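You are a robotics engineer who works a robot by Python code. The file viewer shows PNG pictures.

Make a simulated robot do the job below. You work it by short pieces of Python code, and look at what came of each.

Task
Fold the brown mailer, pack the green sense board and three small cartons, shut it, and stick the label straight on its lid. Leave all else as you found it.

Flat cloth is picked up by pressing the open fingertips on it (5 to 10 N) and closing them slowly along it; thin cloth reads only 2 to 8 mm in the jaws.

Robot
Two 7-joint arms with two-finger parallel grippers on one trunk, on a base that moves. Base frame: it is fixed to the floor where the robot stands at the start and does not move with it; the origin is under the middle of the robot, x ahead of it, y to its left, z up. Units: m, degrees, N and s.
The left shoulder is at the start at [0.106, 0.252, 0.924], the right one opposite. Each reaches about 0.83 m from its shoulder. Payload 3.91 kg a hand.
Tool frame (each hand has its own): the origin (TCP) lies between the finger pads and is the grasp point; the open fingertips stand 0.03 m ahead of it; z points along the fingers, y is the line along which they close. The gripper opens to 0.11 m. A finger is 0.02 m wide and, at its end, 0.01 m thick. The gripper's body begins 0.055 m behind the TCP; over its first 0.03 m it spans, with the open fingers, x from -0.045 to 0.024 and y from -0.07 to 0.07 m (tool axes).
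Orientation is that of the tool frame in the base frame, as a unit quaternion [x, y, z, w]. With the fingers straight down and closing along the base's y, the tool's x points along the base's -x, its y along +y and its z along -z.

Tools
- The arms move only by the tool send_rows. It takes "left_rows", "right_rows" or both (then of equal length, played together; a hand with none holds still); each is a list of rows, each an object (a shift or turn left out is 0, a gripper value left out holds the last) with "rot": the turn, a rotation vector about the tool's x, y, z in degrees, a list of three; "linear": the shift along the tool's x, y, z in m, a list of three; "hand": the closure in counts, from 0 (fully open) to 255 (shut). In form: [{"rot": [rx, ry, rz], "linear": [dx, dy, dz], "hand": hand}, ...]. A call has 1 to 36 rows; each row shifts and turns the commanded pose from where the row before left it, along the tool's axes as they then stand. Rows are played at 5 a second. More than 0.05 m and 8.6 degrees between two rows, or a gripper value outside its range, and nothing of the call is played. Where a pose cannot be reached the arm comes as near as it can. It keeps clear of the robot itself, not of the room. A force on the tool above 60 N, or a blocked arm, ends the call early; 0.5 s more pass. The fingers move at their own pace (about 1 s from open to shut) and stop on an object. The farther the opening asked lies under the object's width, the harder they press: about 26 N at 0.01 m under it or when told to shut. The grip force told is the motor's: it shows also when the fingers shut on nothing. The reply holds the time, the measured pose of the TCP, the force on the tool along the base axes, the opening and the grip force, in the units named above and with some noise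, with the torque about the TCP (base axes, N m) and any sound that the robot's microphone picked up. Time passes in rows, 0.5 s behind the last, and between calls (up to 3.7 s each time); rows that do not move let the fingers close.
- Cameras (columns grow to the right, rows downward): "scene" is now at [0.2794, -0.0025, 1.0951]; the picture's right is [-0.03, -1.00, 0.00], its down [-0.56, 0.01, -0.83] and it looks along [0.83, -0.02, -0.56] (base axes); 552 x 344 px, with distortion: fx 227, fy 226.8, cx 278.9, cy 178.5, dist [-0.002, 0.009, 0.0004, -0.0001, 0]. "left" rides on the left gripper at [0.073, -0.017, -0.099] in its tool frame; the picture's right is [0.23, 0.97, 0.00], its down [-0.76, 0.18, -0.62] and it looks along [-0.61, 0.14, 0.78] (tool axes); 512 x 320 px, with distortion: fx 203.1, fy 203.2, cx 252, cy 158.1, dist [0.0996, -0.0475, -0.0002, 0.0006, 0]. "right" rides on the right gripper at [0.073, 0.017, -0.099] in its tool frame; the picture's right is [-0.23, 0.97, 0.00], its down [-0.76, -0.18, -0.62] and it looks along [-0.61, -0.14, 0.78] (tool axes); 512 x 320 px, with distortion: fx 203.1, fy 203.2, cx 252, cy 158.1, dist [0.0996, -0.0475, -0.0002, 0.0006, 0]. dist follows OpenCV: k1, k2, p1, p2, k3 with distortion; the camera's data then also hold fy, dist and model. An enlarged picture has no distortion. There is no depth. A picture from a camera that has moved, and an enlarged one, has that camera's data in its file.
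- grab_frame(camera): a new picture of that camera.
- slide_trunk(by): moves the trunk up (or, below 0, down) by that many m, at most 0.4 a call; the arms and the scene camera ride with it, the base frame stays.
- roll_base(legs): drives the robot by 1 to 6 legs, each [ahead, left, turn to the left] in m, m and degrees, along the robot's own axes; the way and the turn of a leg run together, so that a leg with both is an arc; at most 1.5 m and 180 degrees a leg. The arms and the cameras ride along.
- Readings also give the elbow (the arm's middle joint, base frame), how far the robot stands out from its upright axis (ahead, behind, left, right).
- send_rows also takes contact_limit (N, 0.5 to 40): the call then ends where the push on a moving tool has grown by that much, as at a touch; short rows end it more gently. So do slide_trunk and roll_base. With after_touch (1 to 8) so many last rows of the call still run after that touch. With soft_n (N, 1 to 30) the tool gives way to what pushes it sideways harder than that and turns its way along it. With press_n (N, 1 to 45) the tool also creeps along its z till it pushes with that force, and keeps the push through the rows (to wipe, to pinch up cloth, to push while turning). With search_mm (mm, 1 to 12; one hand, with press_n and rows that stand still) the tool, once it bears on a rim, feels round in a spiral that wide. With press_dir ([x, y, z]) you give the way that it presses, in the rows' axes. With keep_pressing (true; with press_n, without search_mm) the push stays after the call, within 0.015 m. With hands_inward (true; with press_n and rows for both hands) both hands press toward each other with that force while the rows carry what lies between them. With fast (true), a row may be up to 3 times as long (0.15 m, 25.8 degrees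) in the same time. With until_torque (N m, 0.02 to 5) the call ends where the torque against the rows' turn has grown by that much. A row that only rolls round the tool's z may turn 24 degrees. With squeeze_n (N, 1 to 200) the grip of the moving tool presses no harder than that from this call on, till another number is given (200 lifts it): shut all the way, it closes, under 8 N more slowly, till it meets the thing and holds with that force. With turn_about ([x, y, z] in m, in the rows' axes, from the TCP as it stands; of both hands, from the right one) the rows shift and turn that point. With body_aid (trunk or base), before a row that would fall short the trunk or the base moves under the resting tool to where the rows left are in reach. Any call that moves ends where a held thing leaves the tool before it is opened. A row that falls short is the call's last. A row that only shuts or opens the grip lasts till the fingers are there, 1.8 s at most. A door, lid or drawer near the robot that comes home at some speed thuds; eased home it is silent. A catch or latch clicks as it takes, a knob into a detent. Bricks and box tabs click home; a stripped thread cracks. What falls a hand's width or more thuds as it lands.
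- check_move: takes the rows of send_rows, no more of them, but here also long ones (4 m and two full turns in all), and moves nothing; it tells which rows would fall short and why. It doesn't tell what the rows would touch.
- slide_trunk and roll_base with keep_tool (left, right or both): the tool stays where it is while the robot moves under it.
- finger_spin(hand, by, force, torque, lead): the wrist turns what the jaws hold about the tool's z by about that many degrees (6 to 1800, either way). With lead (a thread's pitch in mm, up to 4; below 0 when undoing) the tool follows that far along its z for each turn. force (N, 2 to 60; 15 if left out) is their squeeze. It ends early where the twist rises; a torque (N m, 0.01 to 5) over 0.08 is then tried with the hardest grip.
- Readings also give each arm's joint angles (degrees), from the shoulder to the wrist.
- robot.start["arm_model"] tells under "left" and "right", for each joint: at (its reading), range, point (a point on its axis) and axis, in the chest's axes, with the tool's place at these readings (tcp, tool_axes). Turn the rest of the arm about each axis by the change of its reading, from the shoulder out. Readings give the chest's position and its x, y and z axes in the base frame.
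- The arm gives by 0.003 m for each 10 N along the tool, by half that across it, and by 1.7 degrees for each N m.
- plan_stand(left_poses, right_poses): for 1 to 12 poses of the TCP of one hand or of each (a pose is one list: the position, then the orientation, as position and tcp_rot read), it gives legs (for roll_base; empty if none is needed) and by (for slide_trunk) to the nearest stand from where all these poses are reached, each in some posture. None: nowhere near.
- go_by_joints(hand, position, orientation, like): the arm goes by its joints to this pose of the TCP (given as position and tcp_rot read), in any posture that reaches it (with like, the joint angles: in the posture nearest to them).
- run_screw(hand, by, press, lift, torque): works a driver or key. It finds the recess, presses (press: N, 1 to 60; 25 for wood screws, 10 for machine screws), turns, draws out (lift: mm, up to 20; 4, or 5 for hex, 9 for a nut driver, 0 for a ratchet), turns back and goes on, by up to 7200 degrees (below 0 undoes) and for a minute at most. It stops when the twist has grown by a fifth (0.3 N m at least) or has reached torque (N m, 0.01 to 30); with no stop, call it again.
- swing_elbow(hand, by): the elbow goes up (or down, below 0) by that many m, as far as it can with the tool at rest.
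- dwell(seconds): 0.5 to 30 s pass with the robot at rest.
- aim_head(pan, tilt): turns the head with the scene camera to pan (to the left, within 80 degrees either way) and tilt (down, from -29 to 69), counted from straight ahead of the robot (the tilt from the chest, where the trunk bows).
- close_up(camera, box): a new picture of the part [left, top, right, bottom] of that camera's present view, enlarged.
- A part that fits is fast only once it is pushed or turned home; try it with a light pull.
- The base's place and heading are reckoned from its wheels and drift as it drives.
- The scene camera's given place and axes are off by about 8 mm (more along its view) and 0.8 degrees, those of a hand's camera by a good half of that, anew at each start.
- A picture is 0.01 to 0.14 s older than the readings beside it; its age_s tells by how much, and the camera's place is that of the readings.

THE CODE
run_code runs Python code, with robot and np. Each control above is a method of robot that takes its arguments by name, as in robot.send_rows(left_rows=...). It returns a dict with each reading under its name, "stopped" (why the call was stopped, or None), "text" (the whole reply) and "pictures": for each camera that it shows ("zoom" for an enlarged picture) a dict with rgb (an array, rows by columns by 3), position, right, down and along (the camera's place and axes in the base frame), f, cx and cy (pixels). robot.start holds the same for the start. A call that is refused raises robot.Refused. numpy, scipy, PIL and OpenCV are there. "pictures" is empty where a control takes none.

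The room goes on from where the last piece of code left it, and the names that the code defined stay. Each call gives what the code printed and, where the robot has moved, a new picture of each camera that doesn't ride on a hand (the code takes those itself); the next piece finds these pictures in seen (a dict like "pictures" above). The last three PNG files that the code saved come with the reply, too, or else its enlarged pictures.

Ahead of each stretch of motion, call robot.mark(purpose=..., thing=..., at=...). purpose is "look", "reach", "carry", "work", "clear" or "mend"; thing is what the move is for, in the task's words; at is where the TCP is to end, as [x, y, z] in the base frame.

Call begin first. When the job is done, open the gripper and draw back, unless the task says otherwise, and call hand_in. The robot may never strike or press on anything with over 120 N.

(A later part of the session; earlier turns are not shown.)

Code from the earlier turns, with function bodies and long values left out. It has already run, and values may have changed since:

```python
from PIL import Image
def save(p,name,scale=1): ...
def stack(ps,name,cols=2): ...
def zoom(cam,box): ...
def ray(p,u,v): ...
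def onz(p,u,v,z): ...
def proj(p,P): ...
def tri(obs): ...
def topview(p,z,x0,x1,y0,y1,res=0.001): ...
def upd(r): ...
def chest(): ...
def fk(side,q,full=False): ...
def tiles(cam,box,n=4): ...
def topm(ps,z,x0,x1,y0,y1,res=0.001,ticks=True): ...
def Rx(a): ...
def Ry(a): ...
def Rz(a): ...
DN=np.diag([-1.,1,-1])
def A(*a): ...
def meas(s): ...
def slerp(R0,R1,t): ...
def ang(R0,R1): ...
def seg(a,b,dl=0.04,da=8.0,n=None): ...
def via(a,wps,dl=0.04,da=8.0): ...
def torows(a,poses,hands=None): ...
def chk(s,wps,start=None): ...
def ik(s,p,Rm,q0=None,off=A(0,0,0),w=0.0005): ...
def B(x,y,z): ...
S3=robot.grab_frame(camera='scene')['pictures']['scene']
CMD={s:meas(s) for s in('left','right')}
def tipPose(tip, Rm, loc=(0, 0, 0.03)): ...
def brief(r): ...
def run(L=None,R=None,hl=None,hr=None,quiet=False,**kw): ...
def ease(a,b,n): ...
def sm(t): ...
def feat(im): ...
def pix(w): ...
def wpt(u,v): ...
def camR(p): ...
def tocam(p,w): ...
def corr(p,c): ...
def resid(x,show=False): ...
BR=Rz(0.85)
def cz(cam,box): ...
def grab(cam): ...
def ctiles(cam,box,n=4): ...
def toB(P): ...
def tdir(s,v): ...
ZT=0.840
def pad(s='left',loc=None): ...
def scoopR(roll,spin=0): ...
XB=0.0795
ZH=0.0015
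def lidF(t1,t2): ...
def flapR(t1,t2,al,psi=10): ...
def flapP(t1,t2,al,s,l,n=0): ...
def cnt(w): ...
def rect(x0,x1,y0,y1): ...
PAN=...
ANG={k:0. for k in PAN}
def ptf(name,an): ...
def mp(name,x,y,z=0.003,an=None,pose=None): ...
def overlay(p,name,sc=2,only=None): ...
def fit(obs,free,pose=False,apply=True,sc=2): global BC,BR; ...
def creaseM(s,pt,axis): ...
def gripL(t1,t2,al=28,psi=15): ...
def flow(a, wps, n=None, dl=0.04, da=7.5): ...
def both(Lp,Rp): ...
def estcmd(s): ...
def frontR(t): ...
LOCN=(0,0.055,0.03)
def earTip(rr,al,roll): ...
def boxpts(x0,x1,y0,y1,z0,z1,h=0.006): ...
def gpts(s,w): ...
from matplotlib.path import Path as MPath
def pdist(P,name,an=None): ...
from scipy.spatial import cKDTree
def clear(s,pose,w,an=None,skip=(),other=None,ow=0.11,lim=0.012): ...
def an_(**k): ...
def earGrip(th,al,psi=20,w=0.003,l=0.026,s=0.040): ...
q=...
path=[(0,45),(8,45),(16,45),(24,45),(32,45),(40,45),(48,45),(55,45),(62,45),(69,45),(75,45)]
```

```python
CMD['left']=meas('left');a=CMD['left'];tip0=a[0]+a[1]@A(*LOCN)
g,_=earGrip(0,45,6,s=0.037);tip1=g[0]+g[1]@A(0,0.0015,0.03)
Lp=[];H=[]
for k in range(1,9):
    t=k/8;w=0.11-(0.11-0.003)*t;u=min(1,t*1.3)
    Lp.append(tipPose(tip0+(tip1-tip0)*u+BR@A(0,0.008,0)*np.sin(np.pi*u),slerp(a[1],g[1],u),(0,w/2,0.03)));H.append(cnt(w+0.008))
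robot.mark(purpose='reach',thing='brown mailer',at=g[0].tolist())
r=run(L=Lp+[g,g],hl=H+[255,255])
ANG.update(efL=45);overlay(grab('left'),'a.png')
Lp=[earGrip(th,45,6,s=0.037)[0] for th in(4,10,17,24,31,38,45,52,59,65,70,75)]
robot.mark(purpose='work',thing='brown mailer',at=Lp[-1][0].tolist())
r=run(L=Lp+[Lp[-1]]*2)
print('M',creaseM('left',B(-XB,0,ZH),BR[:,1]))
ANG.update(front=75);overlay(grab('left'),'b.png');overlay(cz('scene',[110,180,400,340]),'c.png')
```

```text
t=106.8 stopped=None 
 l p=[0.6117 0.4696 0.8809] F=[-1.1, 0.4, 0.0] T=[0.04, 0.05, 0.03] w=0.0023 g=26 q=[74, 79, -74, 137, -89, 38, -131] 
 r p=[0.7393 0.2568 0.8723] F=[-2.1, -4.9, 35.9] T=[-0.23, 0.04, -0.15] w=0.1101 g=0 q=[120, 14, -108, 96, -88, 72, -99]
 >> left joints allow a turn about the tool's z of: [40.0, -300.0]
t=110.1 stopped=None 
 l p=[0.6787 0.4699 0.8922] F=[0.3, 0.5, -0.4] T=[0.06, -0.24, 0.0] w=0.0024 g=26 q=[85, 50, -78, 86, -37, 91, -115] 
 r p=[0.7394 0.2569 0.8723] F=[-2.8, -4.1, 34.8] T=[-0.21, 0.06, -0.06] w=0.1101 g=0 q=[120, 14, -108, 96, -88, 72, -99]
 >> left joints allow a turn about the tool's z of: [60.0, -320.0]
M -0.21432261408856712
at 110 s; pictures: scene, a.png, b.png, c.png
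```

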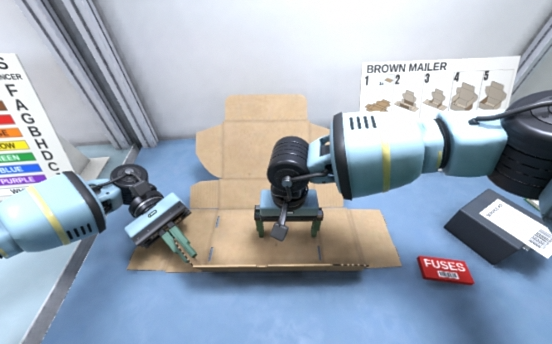

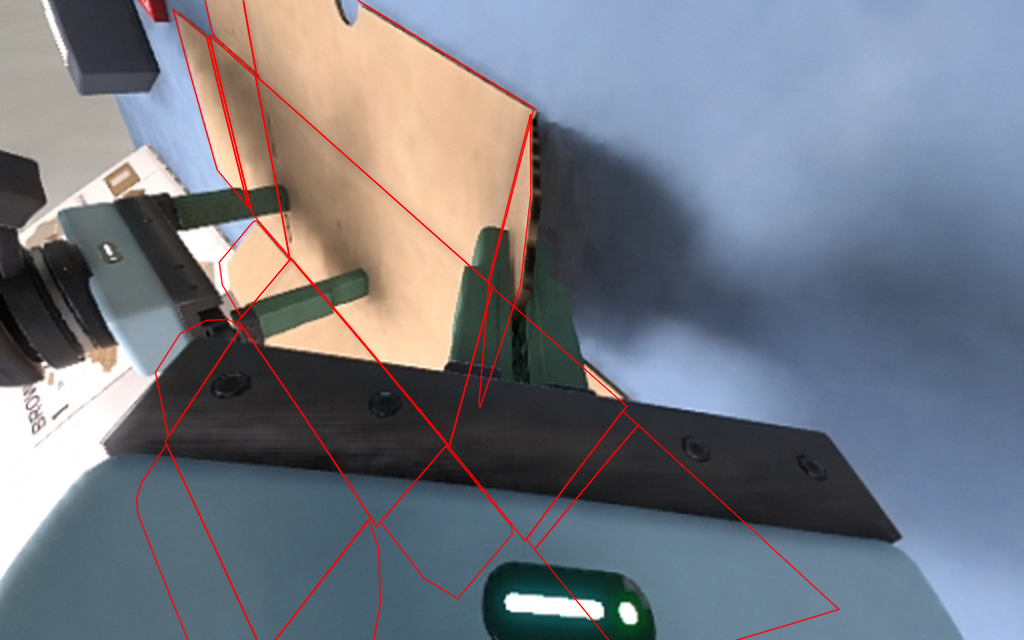

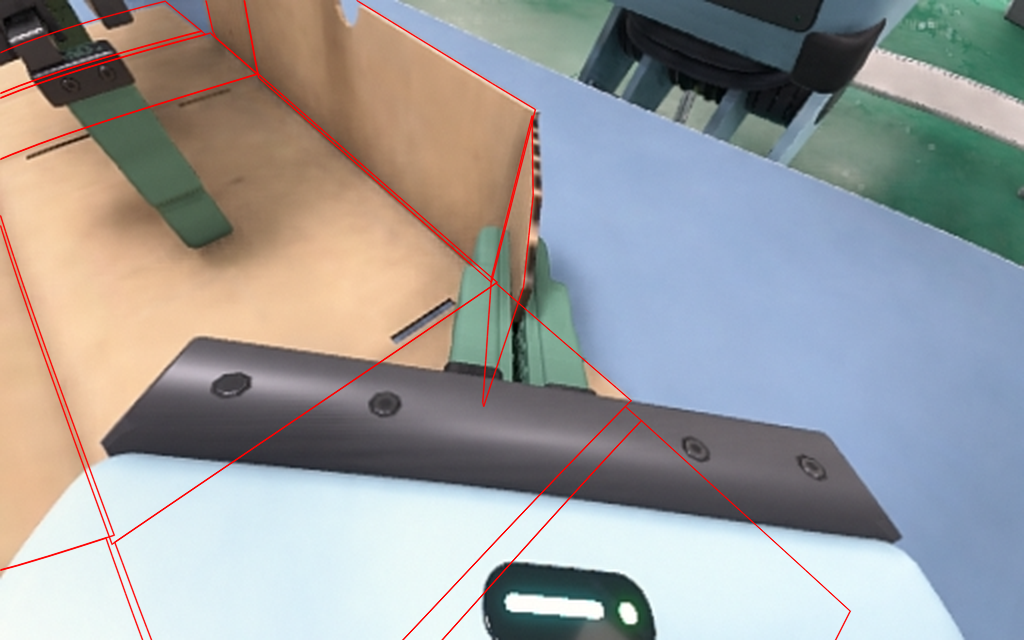

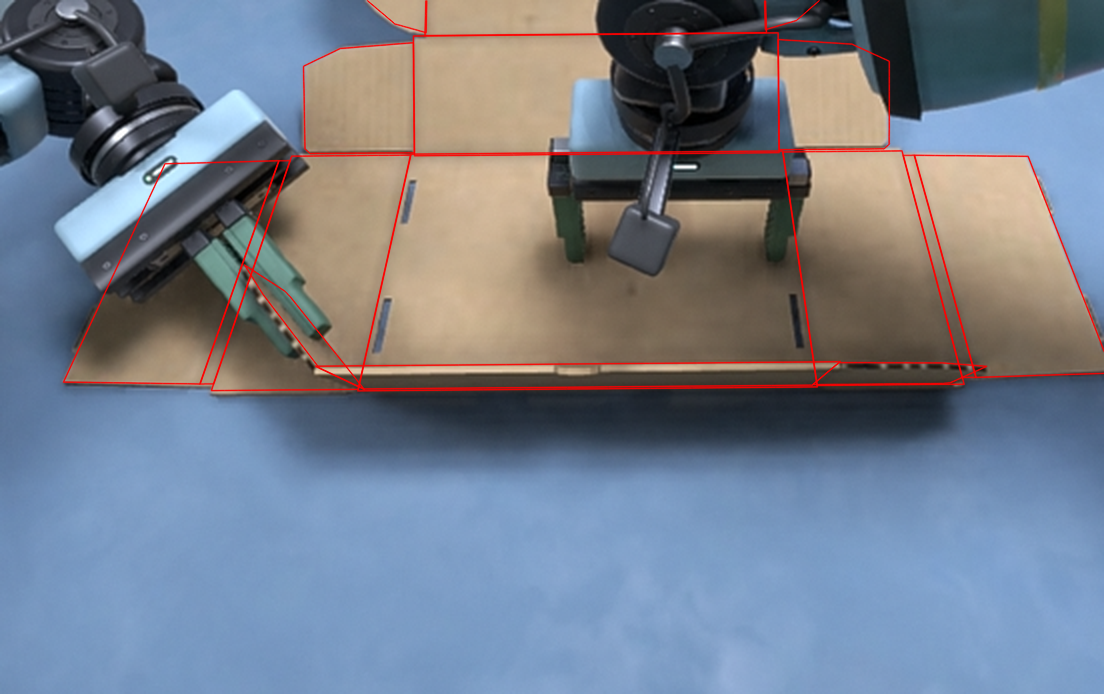

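```python
a=CMD['left'];RP=BR@Rx(-12)@DN
b=earGrip(62,45,6,s=0.037)[0]
w1=(b[0]-b[1][:,2]*0.03+A(0,0,0.01),b[1]);w2=(b[0]-b[1][:,2]*0.05+A(-0.01,0.005,0.05),slerp(b[1],RP,0.25))
w3=tipPose(B(-0.135,0.14,0.115),RP)
Lp=flow(a,[w1,w2,w3],dl=0.025)
print(chk('left',Lp)['text'],len(Lp))
robot.mark(purpose='reach',thing='brown mailer',at=w3[0].tolist())
r=run(L=Lp,hl=[cnt(0.025)]*8+[255])
ANG.update(front=40,efL=35);zl=grab('left');overlay(zl,'b.png');sc=cz('scene',[110,180,400,340]);overlay(sc,'c.png')
```

```text
every row is in reach 11
t=112.8 stopped=None 
 l p=[0.597  0.4538 0.9857] F=[0.7, -0.2, 0.0] T=[-0.01, -0.01, -0.02] w=0.0000 g=19 q=[107, 58, -74, 143, -85, 87, -94] 
 r p=[0.7394 0.2569 0.8723] F=[-4.6, -6.0, 36.7] T=[-0.2, 0.04, -0.1] w=0.1101 g=0 q=[119, 13, -108, 96, -88, 72, -99]
 >> left joints allow a turn about the tool's z of: [70.0, -260.0]
at 113 s; pictures: scene, b.png, c.png
```

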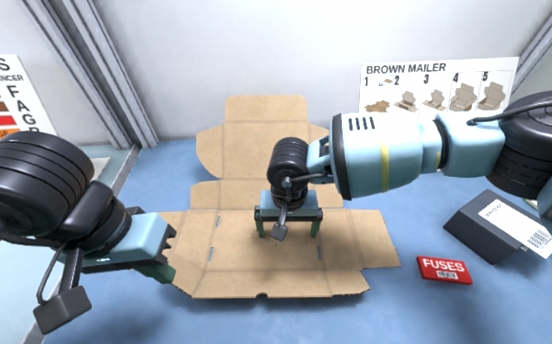

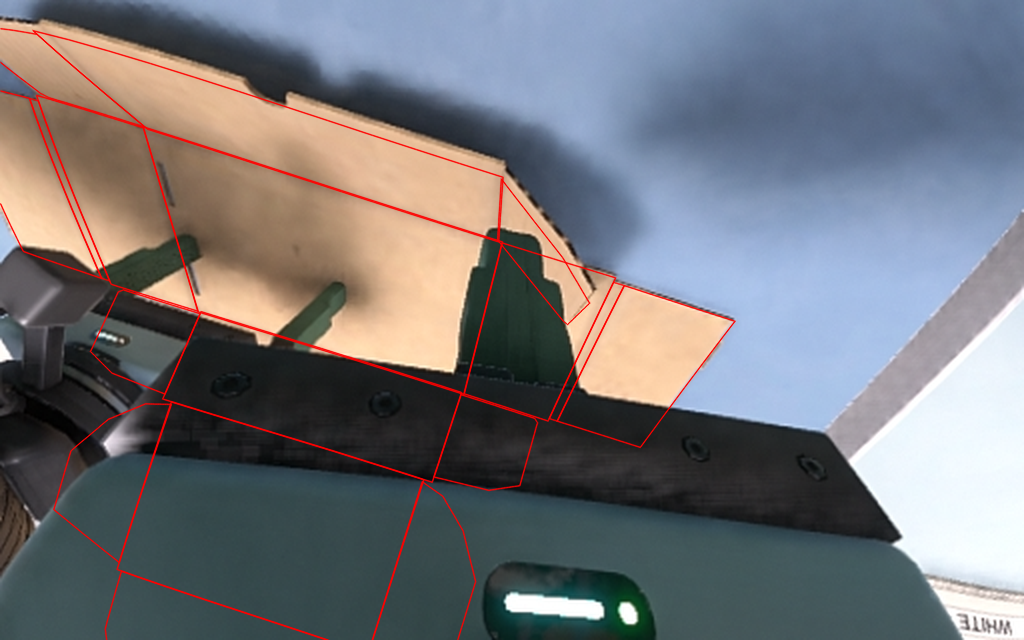

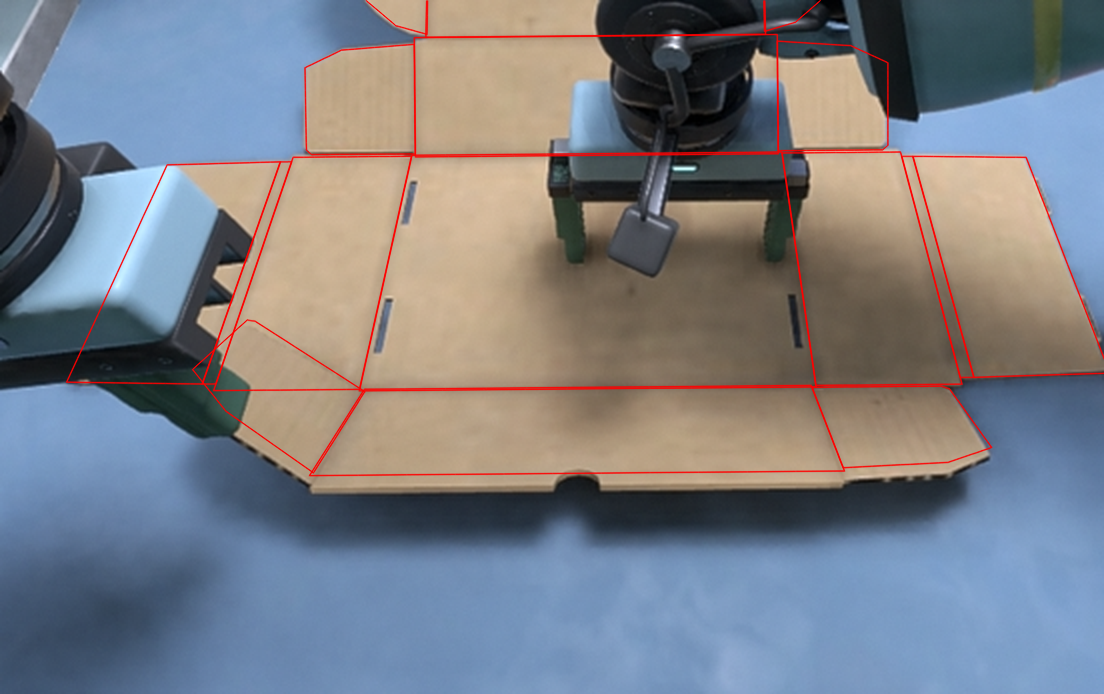

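```python
fit([(zl,(505,166),'front',-.158,.1225),(sc,(311,487),'front',-.158,.1225),(sc,(844,482),'front',-.158,-.1225),(zl,(594,291),'efL',-.1403,.197)],['front','efL'])
CMD['left']=meas('left')
LEAD=(-0.01,0,0.03)
def pk(x,z,y=0.095): return tipPose(B(x,y,z),RP,LEAD)
def pkA(th,rr=0.06): 
    t=np.radians(th);return pk(-0.079-rr*np.cos(t)-0.003*np.sin(t),ZH+rr*np.sin(t)-0.003*np.cos(t))
Lp=flow(CMD['left'],[pk(-0.156,0.07,0.10),pk(-0.154,0.038),pk(-0.146,0.034)],dl=0.025)
Lq=[pk(-0.139,0.040),pk(-0.131,0.047),pk(-0.12,0.053),pk(-0.107,0.058),pk(-0.094,0.061)]+[pkA(t) for t in(90,102,114,125,133,140)]
print(chk('left',Lp+Lq)['text'],clear('left',Lq[-1],0,an_(front=140),skip=('front',)),clear('left',Lp[-1],0,skip=('front',)))
robot.mark(purpose='work',thing='brown mailer',at=Lq[-1][0].tolist())
r=run(L=Lp+Lq+[Lq[-1]]*3);print('M',creaseM('left',B(-XB,0,ZH),BR[:,1]))
ANG.update(front=140);overlay(cz('scene',[110,180,400,340]),'a.png')
r=run(L=[pkA(t) for t in(125,108,90,74,60)])
ANG.update(front=80);zl=grab('left');overlay(zl,'b.png');sc=cz('scene',[110,180,400,340]);overlay(sc,'c.png')
```

```text
{'front': np.float64(35.7), 'efL': np.float64(34.3)} None res mm [0.6 0.5 0.2 0.3]
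left hand would fall short: row 1, 2 (row 1: joint 4 at its end (1 is at the shoulder); short by 0.021 m and 0.0 degrees; another posture of the arm reaches the last pose; with body_aid the robot looks for a place from which the rows are in reach) {'tab': 0.04} {'tab': 0.032}
t=113.8 stopped=None 
 l p=[0.5938 0.4468 0.9809] F=[0.1, -0.5, 0.7] T=[0.0, -0.04, -0.01] w=0.0000 g=19 q=[106, 57, -74, 144, -86, 86, -92] 
 r p=[0.7394 0.257  0.8723] F=[-2.3, -4.4, 35.2] T=[-0.22, 0.05, -0.1] w=0.1101 g=0 q=[119, 13, -108, 96, -88, 72, -99]
 >> left hand out of reach, approached as far as the arm can: row 1 (row 1: joint 4 at its end (1 is at the shoulder); short by 0.02 m and 0.0 degrees) | left joints allow a turn about the tool's z of: [80.0, -260.0]
M 0.013914331412555811
t=114.2 stopped=None 
 l p=[0.5926 0.4465 0.9833] F=[-0.6, 0.6, 0.6] T=[-0.01, 0.02, 0.01] w=0.0000 g=19 q=[106, 57, -74, 144, -86, 87, -92] 
 r p=[0.7394 0.257  0.8723] F=[-3.6, -4.6, 35.6] T=[-0.22, 0.04, -0.1] w=0.1101 g=0 q=[119, 13, -108, 96, -88, 72, -99]
 >> left hand out of reach, approached as far as the arm can: row 1 (row 1: joint 4 at its end (1 is at the shoulder); short by 0.014 m and 0.0 degrees) | left joints allow a turn about the tool's z of: [80.0, -260.0]
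at 114 s; pictures: scene, a.png, b.png, c.png
```

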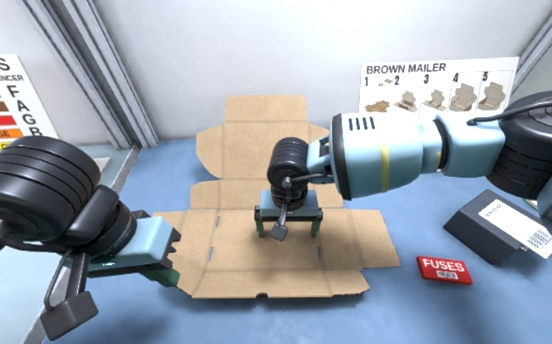

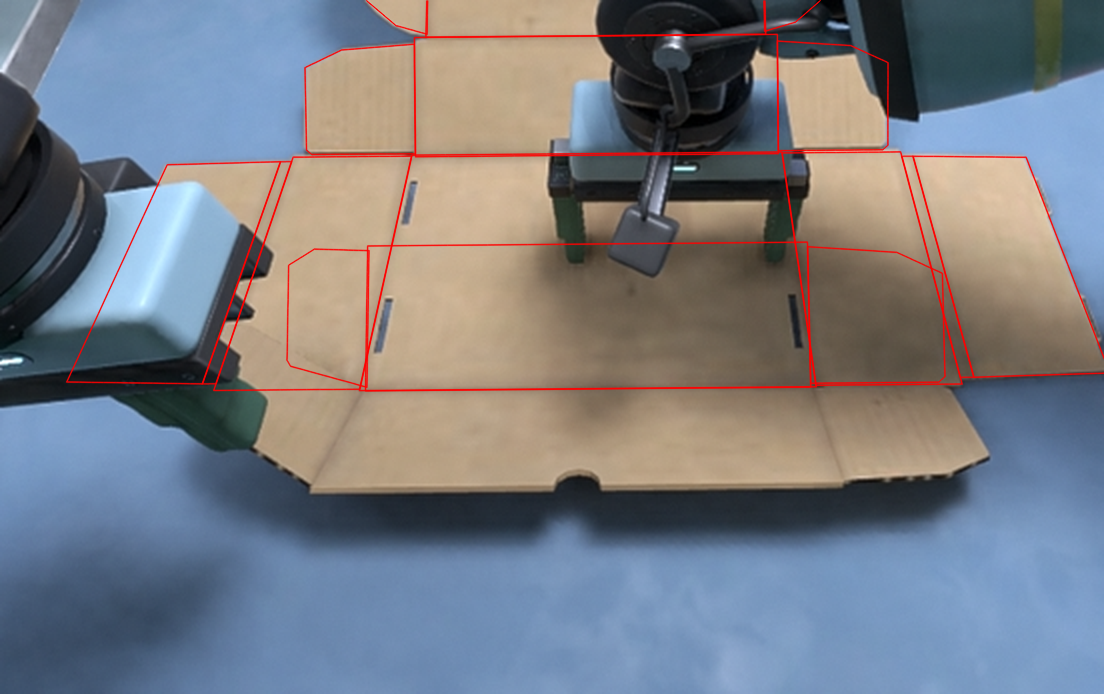

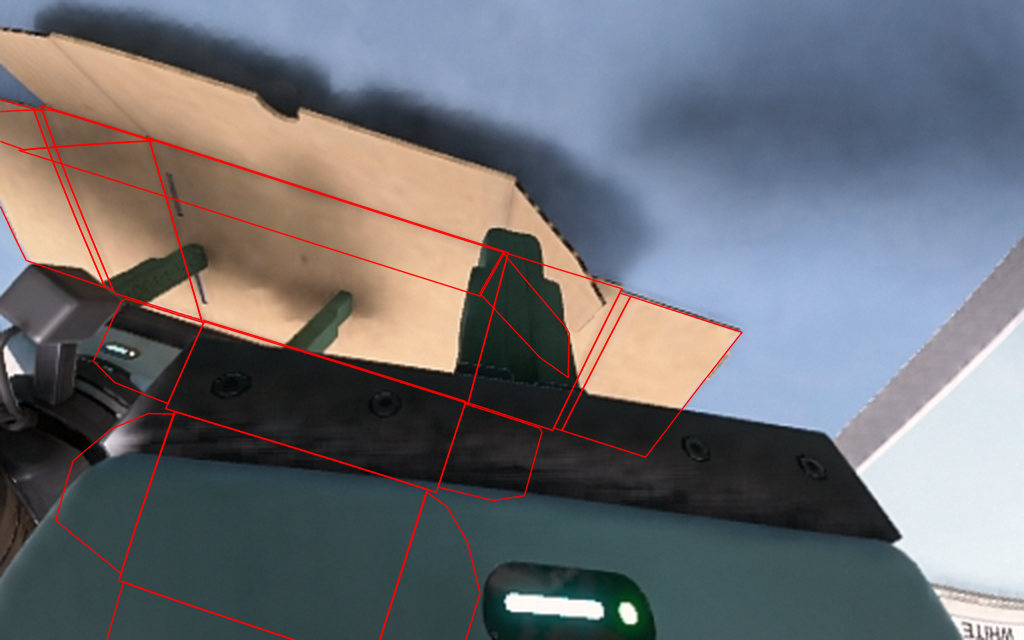

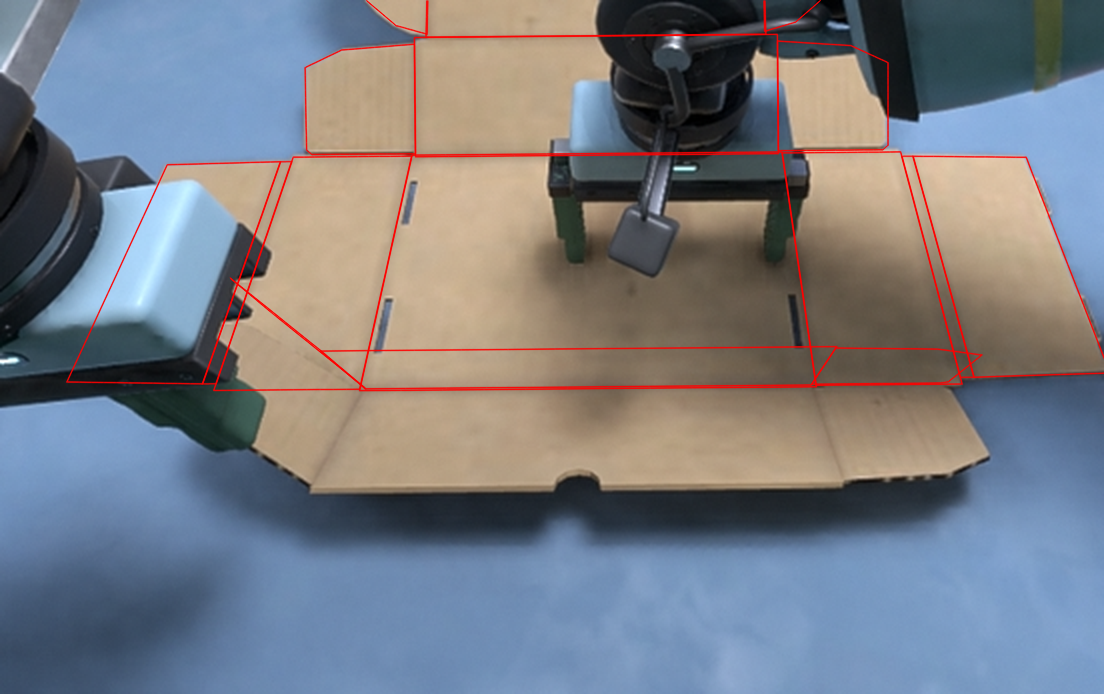

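```python
def run(L=None,R=None,hl=None,hr=None,quiet=False,check=True,**kw):
    n=max(len(L or []),len(R or []));P={}
    for s,ps,h in(('left',L,hl),('right',R,hr)):
        if ps:
            ps=list(ps)+[ps[-1]]*(n-len(ps))
            if h is not None and hasattr(h,'__len__'): h=list(h)+[h[-1]]*(n-len(h))
            P[s]=(ps,torows(CMD[s],ps,h))
    for i in range(0,n,36):
        rows={s+'_rows':v[1][i:i+36] for s,v in P.items()}
        if check:
            t=robot.check_move(**rows)['text']
            if 'every row is in reach' not in t: raise RuntimeError(t)
        r=upd(robot.send_rows(**rows,**kw));short='out of reach' in r['text']
        for s,v in P.items():
            CMD[s]=v[0][min(i+36,n)-1]
            if r['stopped'] or short or 'press_n' in kw or 'soft_n' in kw: CMD[s]=estcmd(s) if np.linalg.norm(r[s+'_force'])>3 else meas(s)
        if short: brief(r);raise RuntimeError('fell short')
        if r['stopped']: break
    if not quiet: brief(r)
    return r
def brief(r):
    o=['t=%.1f'%r['time_s']]
    for s in('left','right'):
        o.append('\n %s B=%s F=%s T=%s w=%.4f g=%.0f q=%s'%(s[0],toB(r[s+'_position']),r[s+'_force'],r[s+'_torque'],r[s+'_width'],r[s+'_grip_force'],np.round(r[s+'_joint angles']).astype(int).tolist()))
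    known=('time_s','left_','right_','trunk travel','robot x','stands out','chest ','head pan','left joints allow','right joints allow')
    ex=[l for l in r['text'].split('\n') if not l.startswith(known)]
    print(' '.join(o))
    if ex: print(' >>',' | '.join(ex)[:400])
ANG.update(front=35.7);RP=BR@DN
CMD['left']=meas('left')
Lp=flow(CMD['left'],[pk(-0.146,0.085,0.11),pk(-0.153,0.055,0.105),pk(-0.151,0.036,0.105)],dl=0.025,da=5)
robot.mark(purpose='reach',thing='brown mailer',at=Lp[-1][0].tolist())
print([clear('left',p,0)for p in Lp])
r=run(L=Lp);print(meas('left')[0]-CMD['left'][0]);CMD['left']=meas('left')
def pk(x,z,y=0.105): return tipPose(B(x,y,z),RP,LEAD)
Lq=[pk(-0.145,0.036),pk(-0.139,0.040),pk(-0.131,0.047),pk(-0.12,0.053),pk(-0.107,0.058),pk(-0.094,0.061)]+[pkA(t) for t in(90,102,114,125,133,140)]
print(clear('left',Lq[-1],0,an_(front=140),skip=('front',)))
robot.mark(purpose='work',thing='brown mailer',at=Lq[-1][0].tolist())
r=run(L=Lq+[Lq[-1]]*3);print('M',creaseM('left',B(-XB,0,ZH),BR[:,1]))
ANG.update(front=140);overlay(cz('scene',[110,180,400,340]),'a.png')
r=run(L=[pkA(t) for t in(125,108,90,74,60)])
ANG.update(front=80);zl=grab('left');overlay(zl,'b.png');sc=cz('scene',[110,180,400,340]);overlay(sc,'c.png')
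```

```text
[{'tab': 0.106}, {'tab': 0.095}, {'tab': 0.081}, {'tab': 0.058}, {'tab': 0.036, 'f:front': 0.007}]
t=115.7 
 l B=[-0.161   0.106   0.0652] F=[0.7, -0.3, 0.3] T=[-0.03, -0.04, 0.03] w=0.0000 g=19 q=[103, 40, -89, 143, -102, 94, -77] 
 r B=[ 0.0061 -0.0511  0.0323] F=[-1.8, -4.2, 35.7] T=[-0.24, 0.06, -0.11] w=0.1101 g=0 q=[120, 14, -108, 96, -88, 72, -99]
[ 0.      0.001  -0.0008]
{'tab': 0.042}
t=118.5 
 l B=[-0.0599  0.1054  0.0815] F=[-1.4, 0.4, -0.2] T=[0.0, 0.0, 0.03] w=0.0000 g=19 q=[106, 39, -84, 124, -96, 94, -96] 
 r B=[ 0.015  -0.0509  0.0341] F=[2.3, 0.8, 2.8] T=[-0.12, -0.05, 0.12] w=0.1101 g=0 q=[120, 14, -108, 96, -89, 72, -98]
 >> stops so far: 1, the hardest at 81 N | stopped in row 12 (right hand): the force on the tool passed its limit at 81 N (the readings are from after the stop); the commanded pose is now the measured one
M -0.1077423832687607
t=120.7 
 l B=[-0.1229  0.1051  0.0836] F=[0.5, -0.6, -0.7] T=[-0.01, 0.02, -0.05] w=0.0000 g=19 q=[104, 41, -85, 137, -98, 95, -84] 
 r B=[ 0.0146 -0.0508  0.0339] F=[1.5, 1.6, 3.6] T=[-0.17, 0.02, 0.06] w=0.1097 g=0 q=[120, 14, -108, 96, -89, 72, -98]
 >> stops so far: 1, the hardest at 81 N
at 121 s; hardest force stop 81 N; pictures: scene, a.png, b.png, c.png
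```

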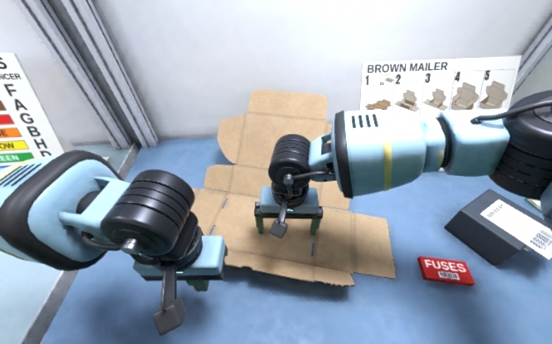

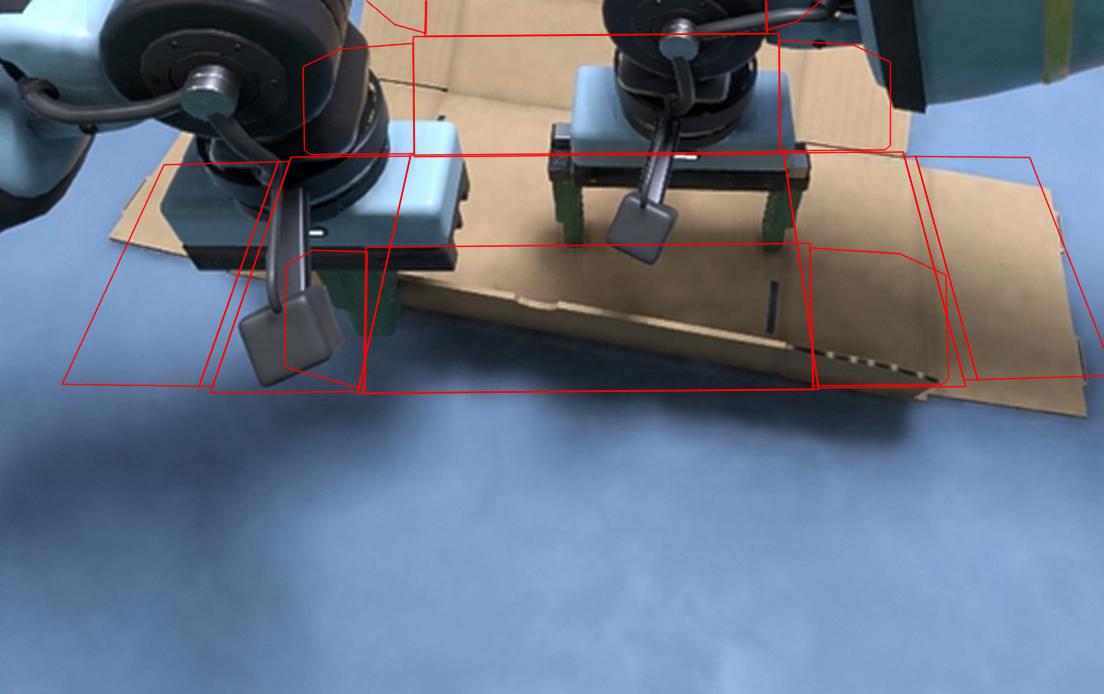

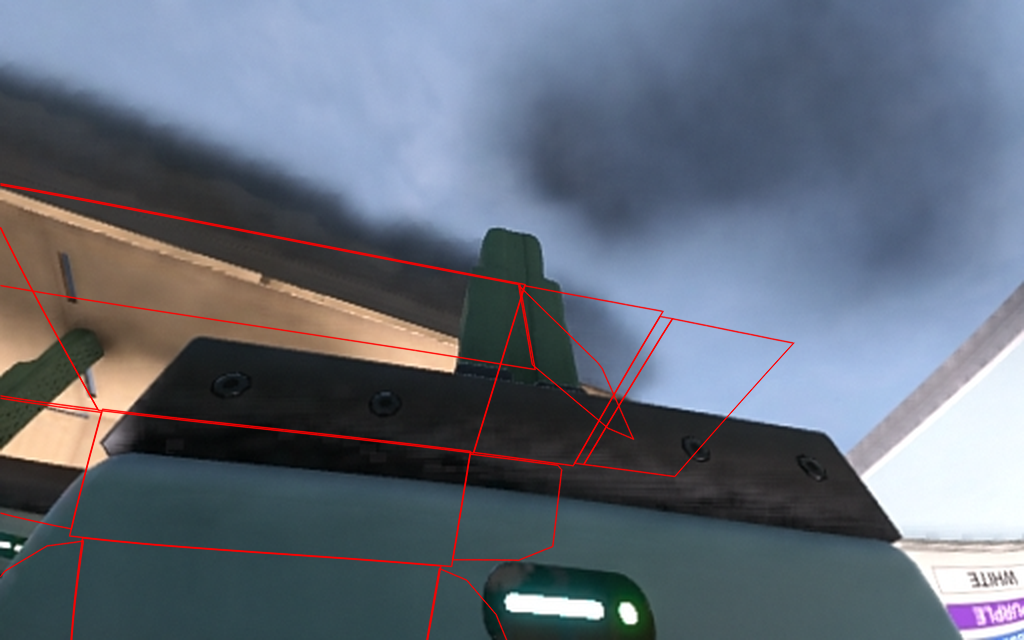

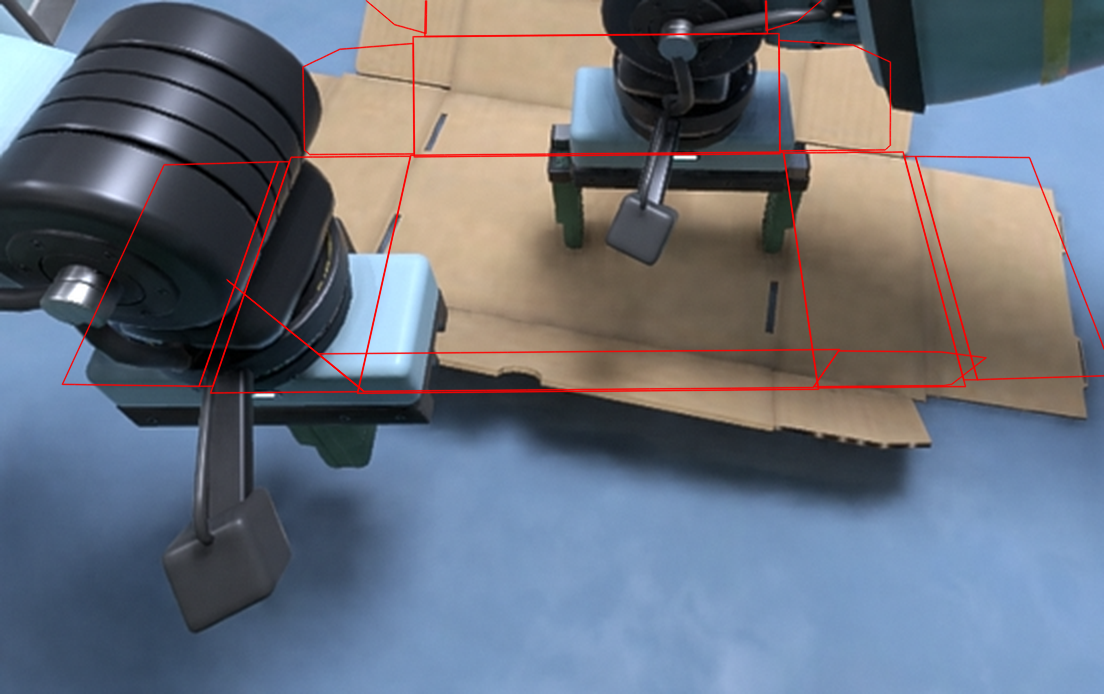

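```python
ANG.update(front=50);BR=Rz(-10);BC=A(0.755,0.30,ZT)
fit([(sc,(444,114),'base',.058,.1193),(sc,(428,150),'base',.026,.1193),(sc,(397,215),'base',-.026,.1193),(sc,(774,282),'base',-.026,-.1193),(sc,(770,332),'base',-.058,-.1193),(sc,(1086,416),'inR',-.0733,-.288),(sc,(1053,189),'inR',.0733,-.288),(sc,(775,427),'front',-.158,-.1225),(sc,(930,443),'efR',-.1403,-.197),(sc,(357,73),'ebL',.0835,.1955)],['front','efR'],pose=True)
S=grab('scene');overlay(S,'a.png')
d=np.abs(S['rgb'].astype(int)-S3['rgb'].astype(int)).sum(2)
Image.fromarray(np.hstack([S['rgb'][40:300,330:],S3['rgb'][40:300,330:]]).astype('uint8')).resize((888,520)).save('b.png')
overlay(grab('right'),'c.png')
```

```text
{'front': np.float64(47.1), 'efR': np.float64(-0.3)} [  0.7666   0.3109 -11.0142] res mm [0.2 0.5 0.2 0.8 0.1 0.8 1.  0.3 1.1 1.2]
at 121 s; pictures: a.png, b.png, c.png
```

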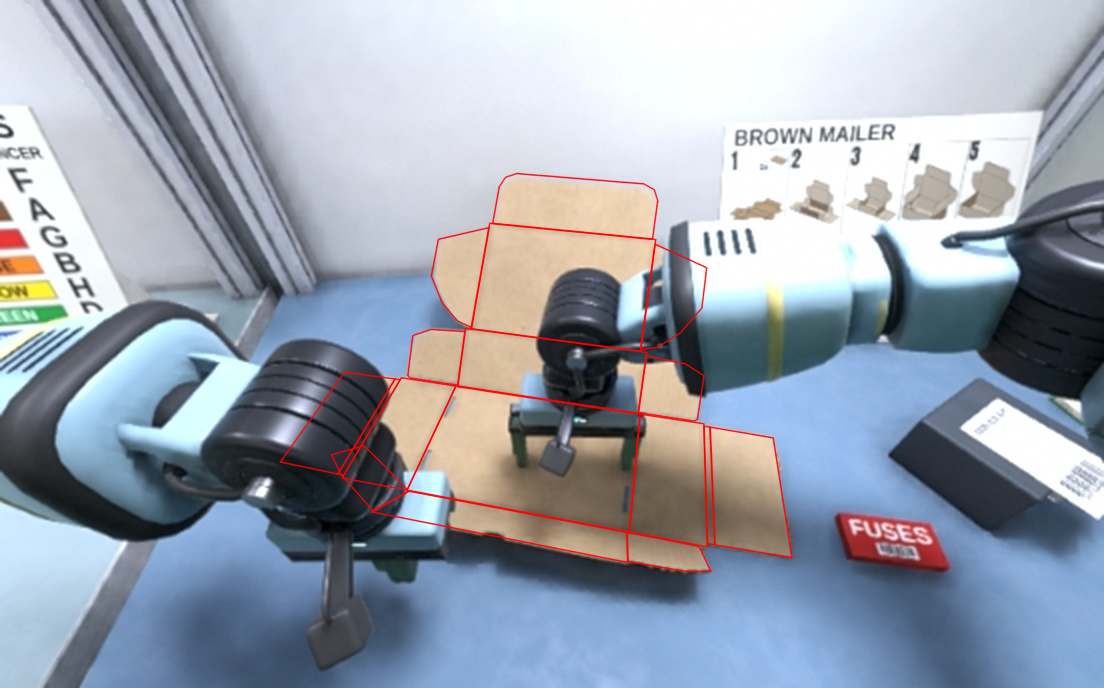

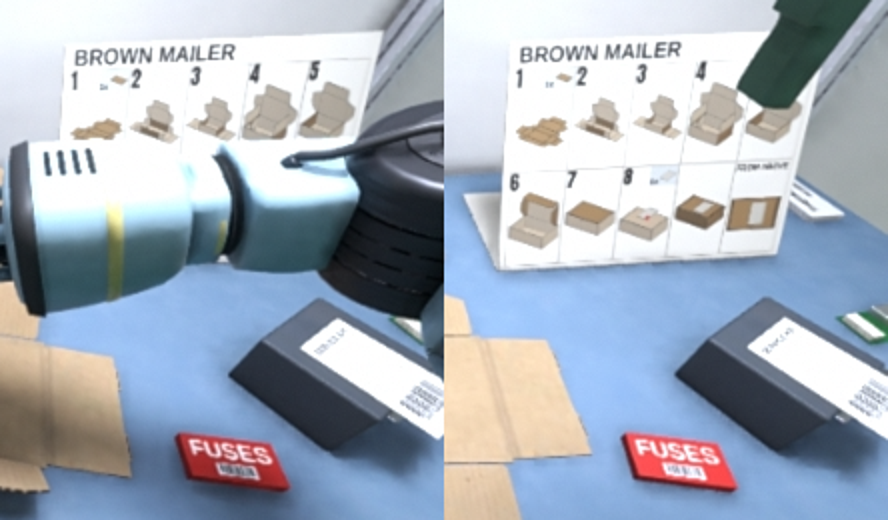

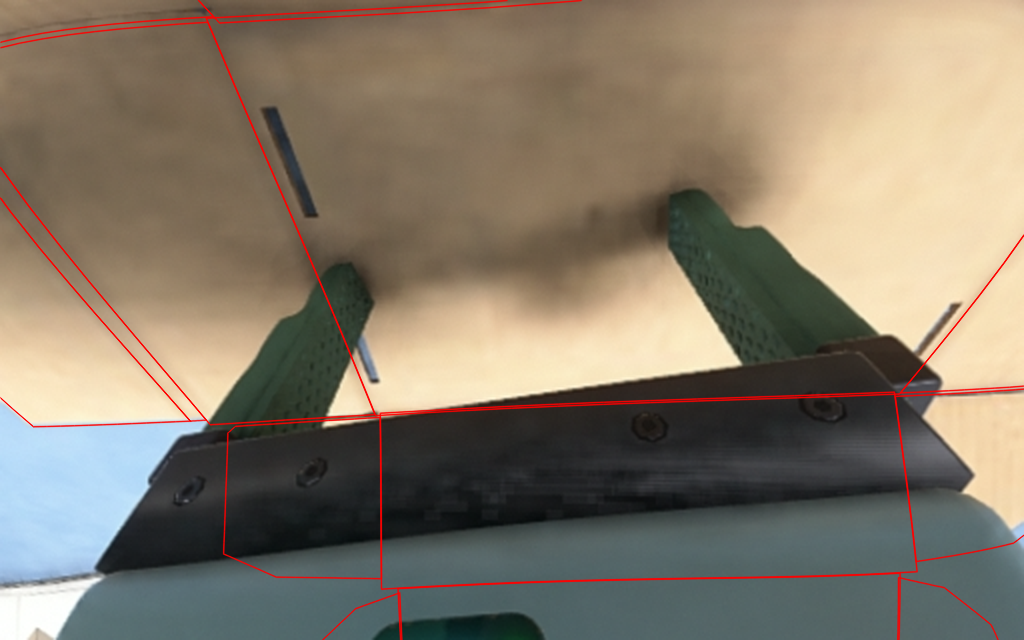

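```python
for s in CMD: CMD[s]=meas(s)
g,an=earGrip(47,34,25,w=0.0)
g=(g[0]+g[1]@A(0,-0.0015,0),g[1])
pre=(g[0]-g[1][:,2]*0.06,g[1])
a=CMD['left']
Lp=flow(a,[(a[0]+A(0.005,0.03,0.035),slerp(a[1],g[1],0.25)),(pre[0]+A(-0.02,-0.005,0.035),slerp(a[1],g[1],0.75)),pre],dl=0.025)
for p in Lp: print(clear('left',p,0.04))
print(clear('left',g,0.04,skip=('efL',)))
OLD=(A(0.7328,0.308,ZT),Rz(0.58))
RV=OLD[1]@DN;hold2=tipPose(OLD[0]+OLD[1]@A(0.03,-0.05,0.016),RV)
Rp=seg(CMD['right'],(CMD['right'][0]+A(0,0,0.012),CMD['right'][1]),n=2);Rp+=seg(Rp[-1],hold2,n=4)
robot.mark(purpose='mend',thing='brown mailer',at=g[0].tolist())
r=run(Lp,Rp,hl=[255,255,cnt(0.04)])
for s in CMD: print(meas(s)[0]-CMD[s][0]);CMD[s]=meas(s)
zl=grab('left');overlay(zl,'b.png');sc=cz('scene',[110,180,400,340]);overlay(sc,'c.png')
```

```text
{'tab': 0.072}
{'tab': 0.083}
{'tab': 0.087}
{'tab': 0.089}
{'tab': 0.091}
{'tab': 0.093}
{'tab': 0.093}
{'tab': 0.082}
{'tab': 0.058}
{'tab': 0.019}
t=123.7 
 l B=[-0.0911  0.2125  0.0986] F=[-0.2, 0.0, 0.2] T=[0.0, 0.02, -0.02] w=0.0401 g=0 q=[88, 66, -69, 102, -53, 76, -129] 
 r B=[ 0.0053 -0.052   0.0449] F=[0.6, 0.1, 0.8] T=[0.0, 0.0, 0.03] w=0.1101 g=0 q=[120, 13, -107, 92, -87, 74, -103]
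 >> stops so far: 1, the hardest at 81 N
[-0.0022  0.0012 -0.001 ]
[-0.0014  0.0006 -0.0011]
at 124 s; pictures: scene, b.png, c.png
```

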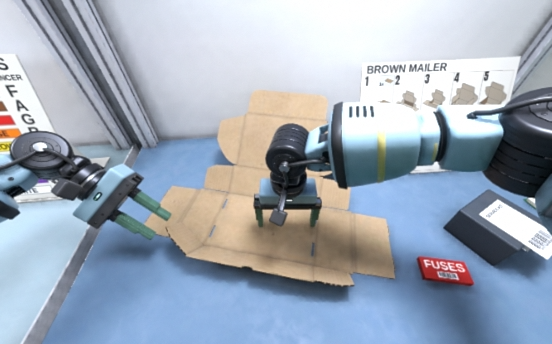

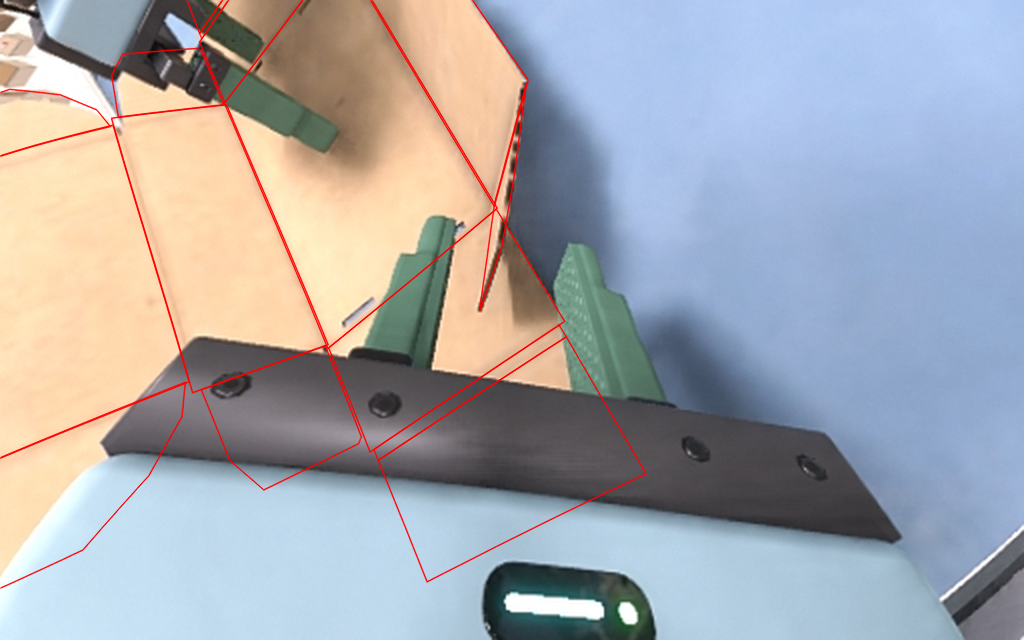

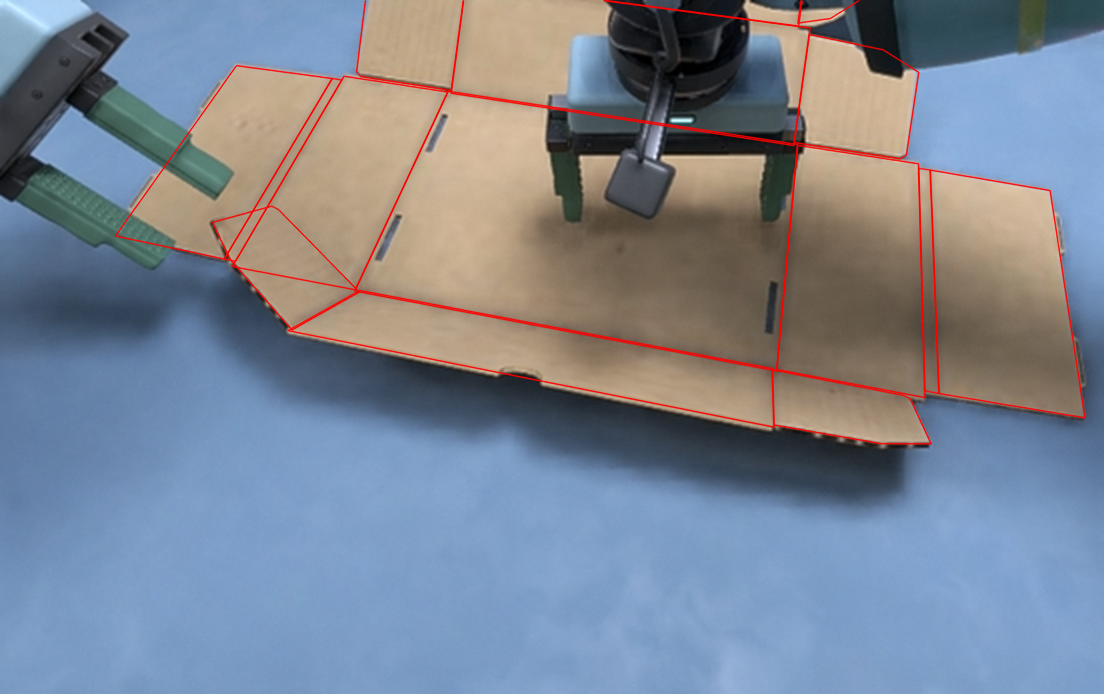

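```python
NEW=(BC.copy(),BR.copy())
robot.mark(purpose='mend',thing='brown mailer',at=g[0].tolist())
r=run(L=seg(CMD['left'],g,n=3)+[g,g,g],hl=[cnt(0.04),cnt(0.035),cnt(0.025),255],quiet=True)
Lp=[]
for t in np.arange(1,8)/7:
    t=sm(t);BC=NEW[0]+(OLD[0]-NEW[0])*t;BR=slerp(NEW[1],OLD[1],t)
    Lp.append(earGrip(47,34,25)[0])
r=run(L=Lp)
sc=cz('scene',[110,180,400,340]);overlay(sc,'c.png')
```

```text
t=127.4 
 l B=[-0.0929  0.1636  0.0605] F=[1.0, -0.1, 0.6] T=[-0.03, -0.05, 0.07] w=0.0022 g=25 q=[82, 74, -75, 126, -66, 49, -110] 
 r B=[ 0.0286 -0.0496  0.045 ] F=[0.4, -0.6, -0.1] T=[-0.03, -0.03, -0.02] w=0.1101 g=0 q=[120, 13, -106, 92, -86, 74, -103]
 >> stops so far: 1, the hardest at 81 N
at 127 s; pictures: scene, c.png
```

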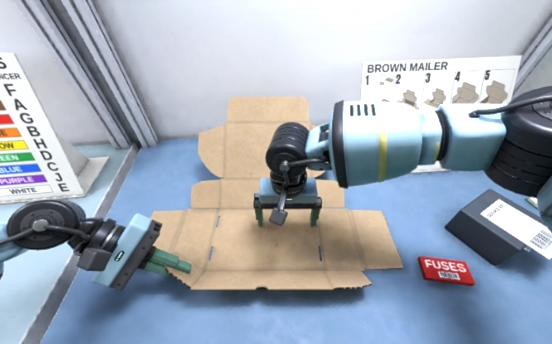

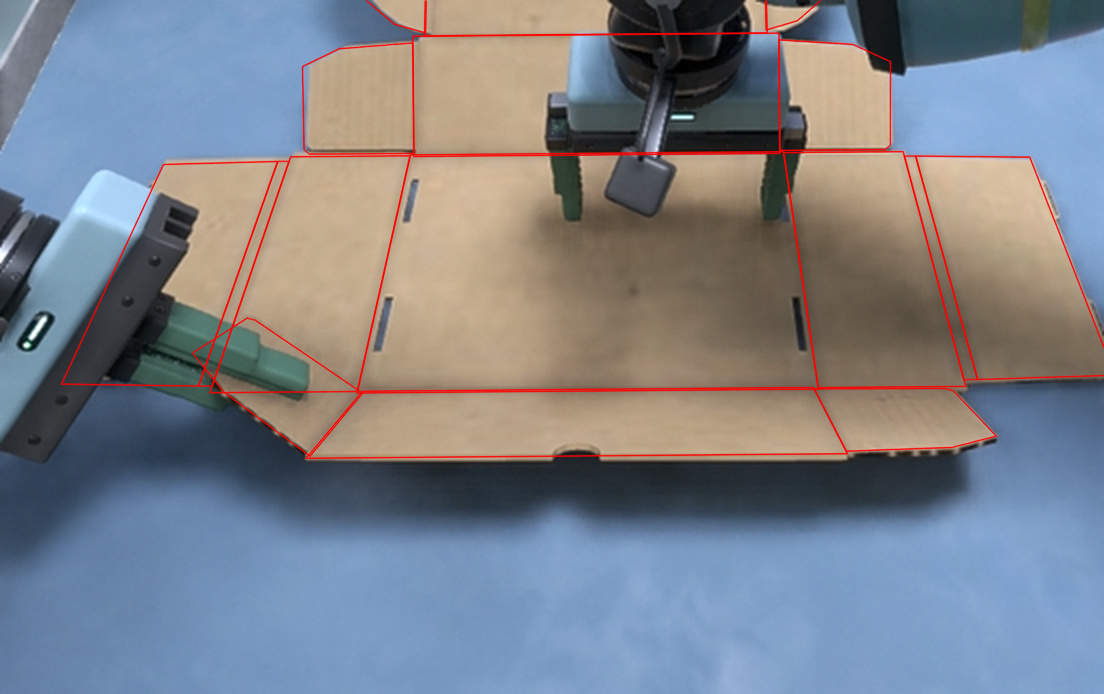

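```python
robot.mark(purpose='work',thing='brown mailer',at=tipPose(B(0.03,-0.048,0.003),RV)[0].tolist())
r=run(R=seg(CMD['right'],tipPose(B(0.03,-0.048,0.003),RV),n=2),quiet=True)
r=run(R=[CMD['right']]*4,press_n=20,keep_pressing=True,quiet=True)
path=[(54,31),(61,27),(68,22),(75,16),(81,10),(86,3),(89,-4),(91,-11),(92,-18)]
for th,al in path[::4]:
    ps,an=earGrip(th,al,25);print(th,al,clear('left',ps,0.003,an,skip=('efL',)))
Lp=[earGrip(th,al,25)[0] for th,al in path]
Lp=via(CMD['left'],Lp,da=8.4)
robot.mark(purpose='mend',thing='brown mailer',at=Lp[-1][0].tolist())
r=run(L=Lp+[Lp[-1]]*2,contact_limit=15)
ANG.update(front=92,efL=-18)
print('M wall',creaseM('left',B(-XB,0,ZH),BR[:,1]),'M ear',creaseM('left',B(-XB,0.1225,ZH),A(0,0,1)))
zl=grab('left');overlay(zl,'b.png');sc=cz('scene',[110,180,400,340]);overlay(sc,'c.png')
```

```text
54 31 {'tab': 0.03}
81 10 {'tab': 0.031}
92 -18 {'tab': 0.032}
t=132.3 
 l B=[-0.0926  0.1713  0.054 ] F=[3.4, -2.1, 0.6] T=[0.04, -0.27, 0.13] w=0.0027 g=26 q=[71, 83, -80, 132, -46, 16, -78] 
 r B=[ 0.0299 -0.0471  0.0327] F=[-1.7, -2.4, 21.2] T=[-0.19, 0.09, 0.02] w=0.1101 g=0 q=[118, 12, -107, 90, -88, 73, -103]
 >> stops so far: 1, the hardest at 81 N
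M wall -0.08517410063964329 M ear -0.007133035782189989
at 132 s; pictures: scene, b.png, c.png
```

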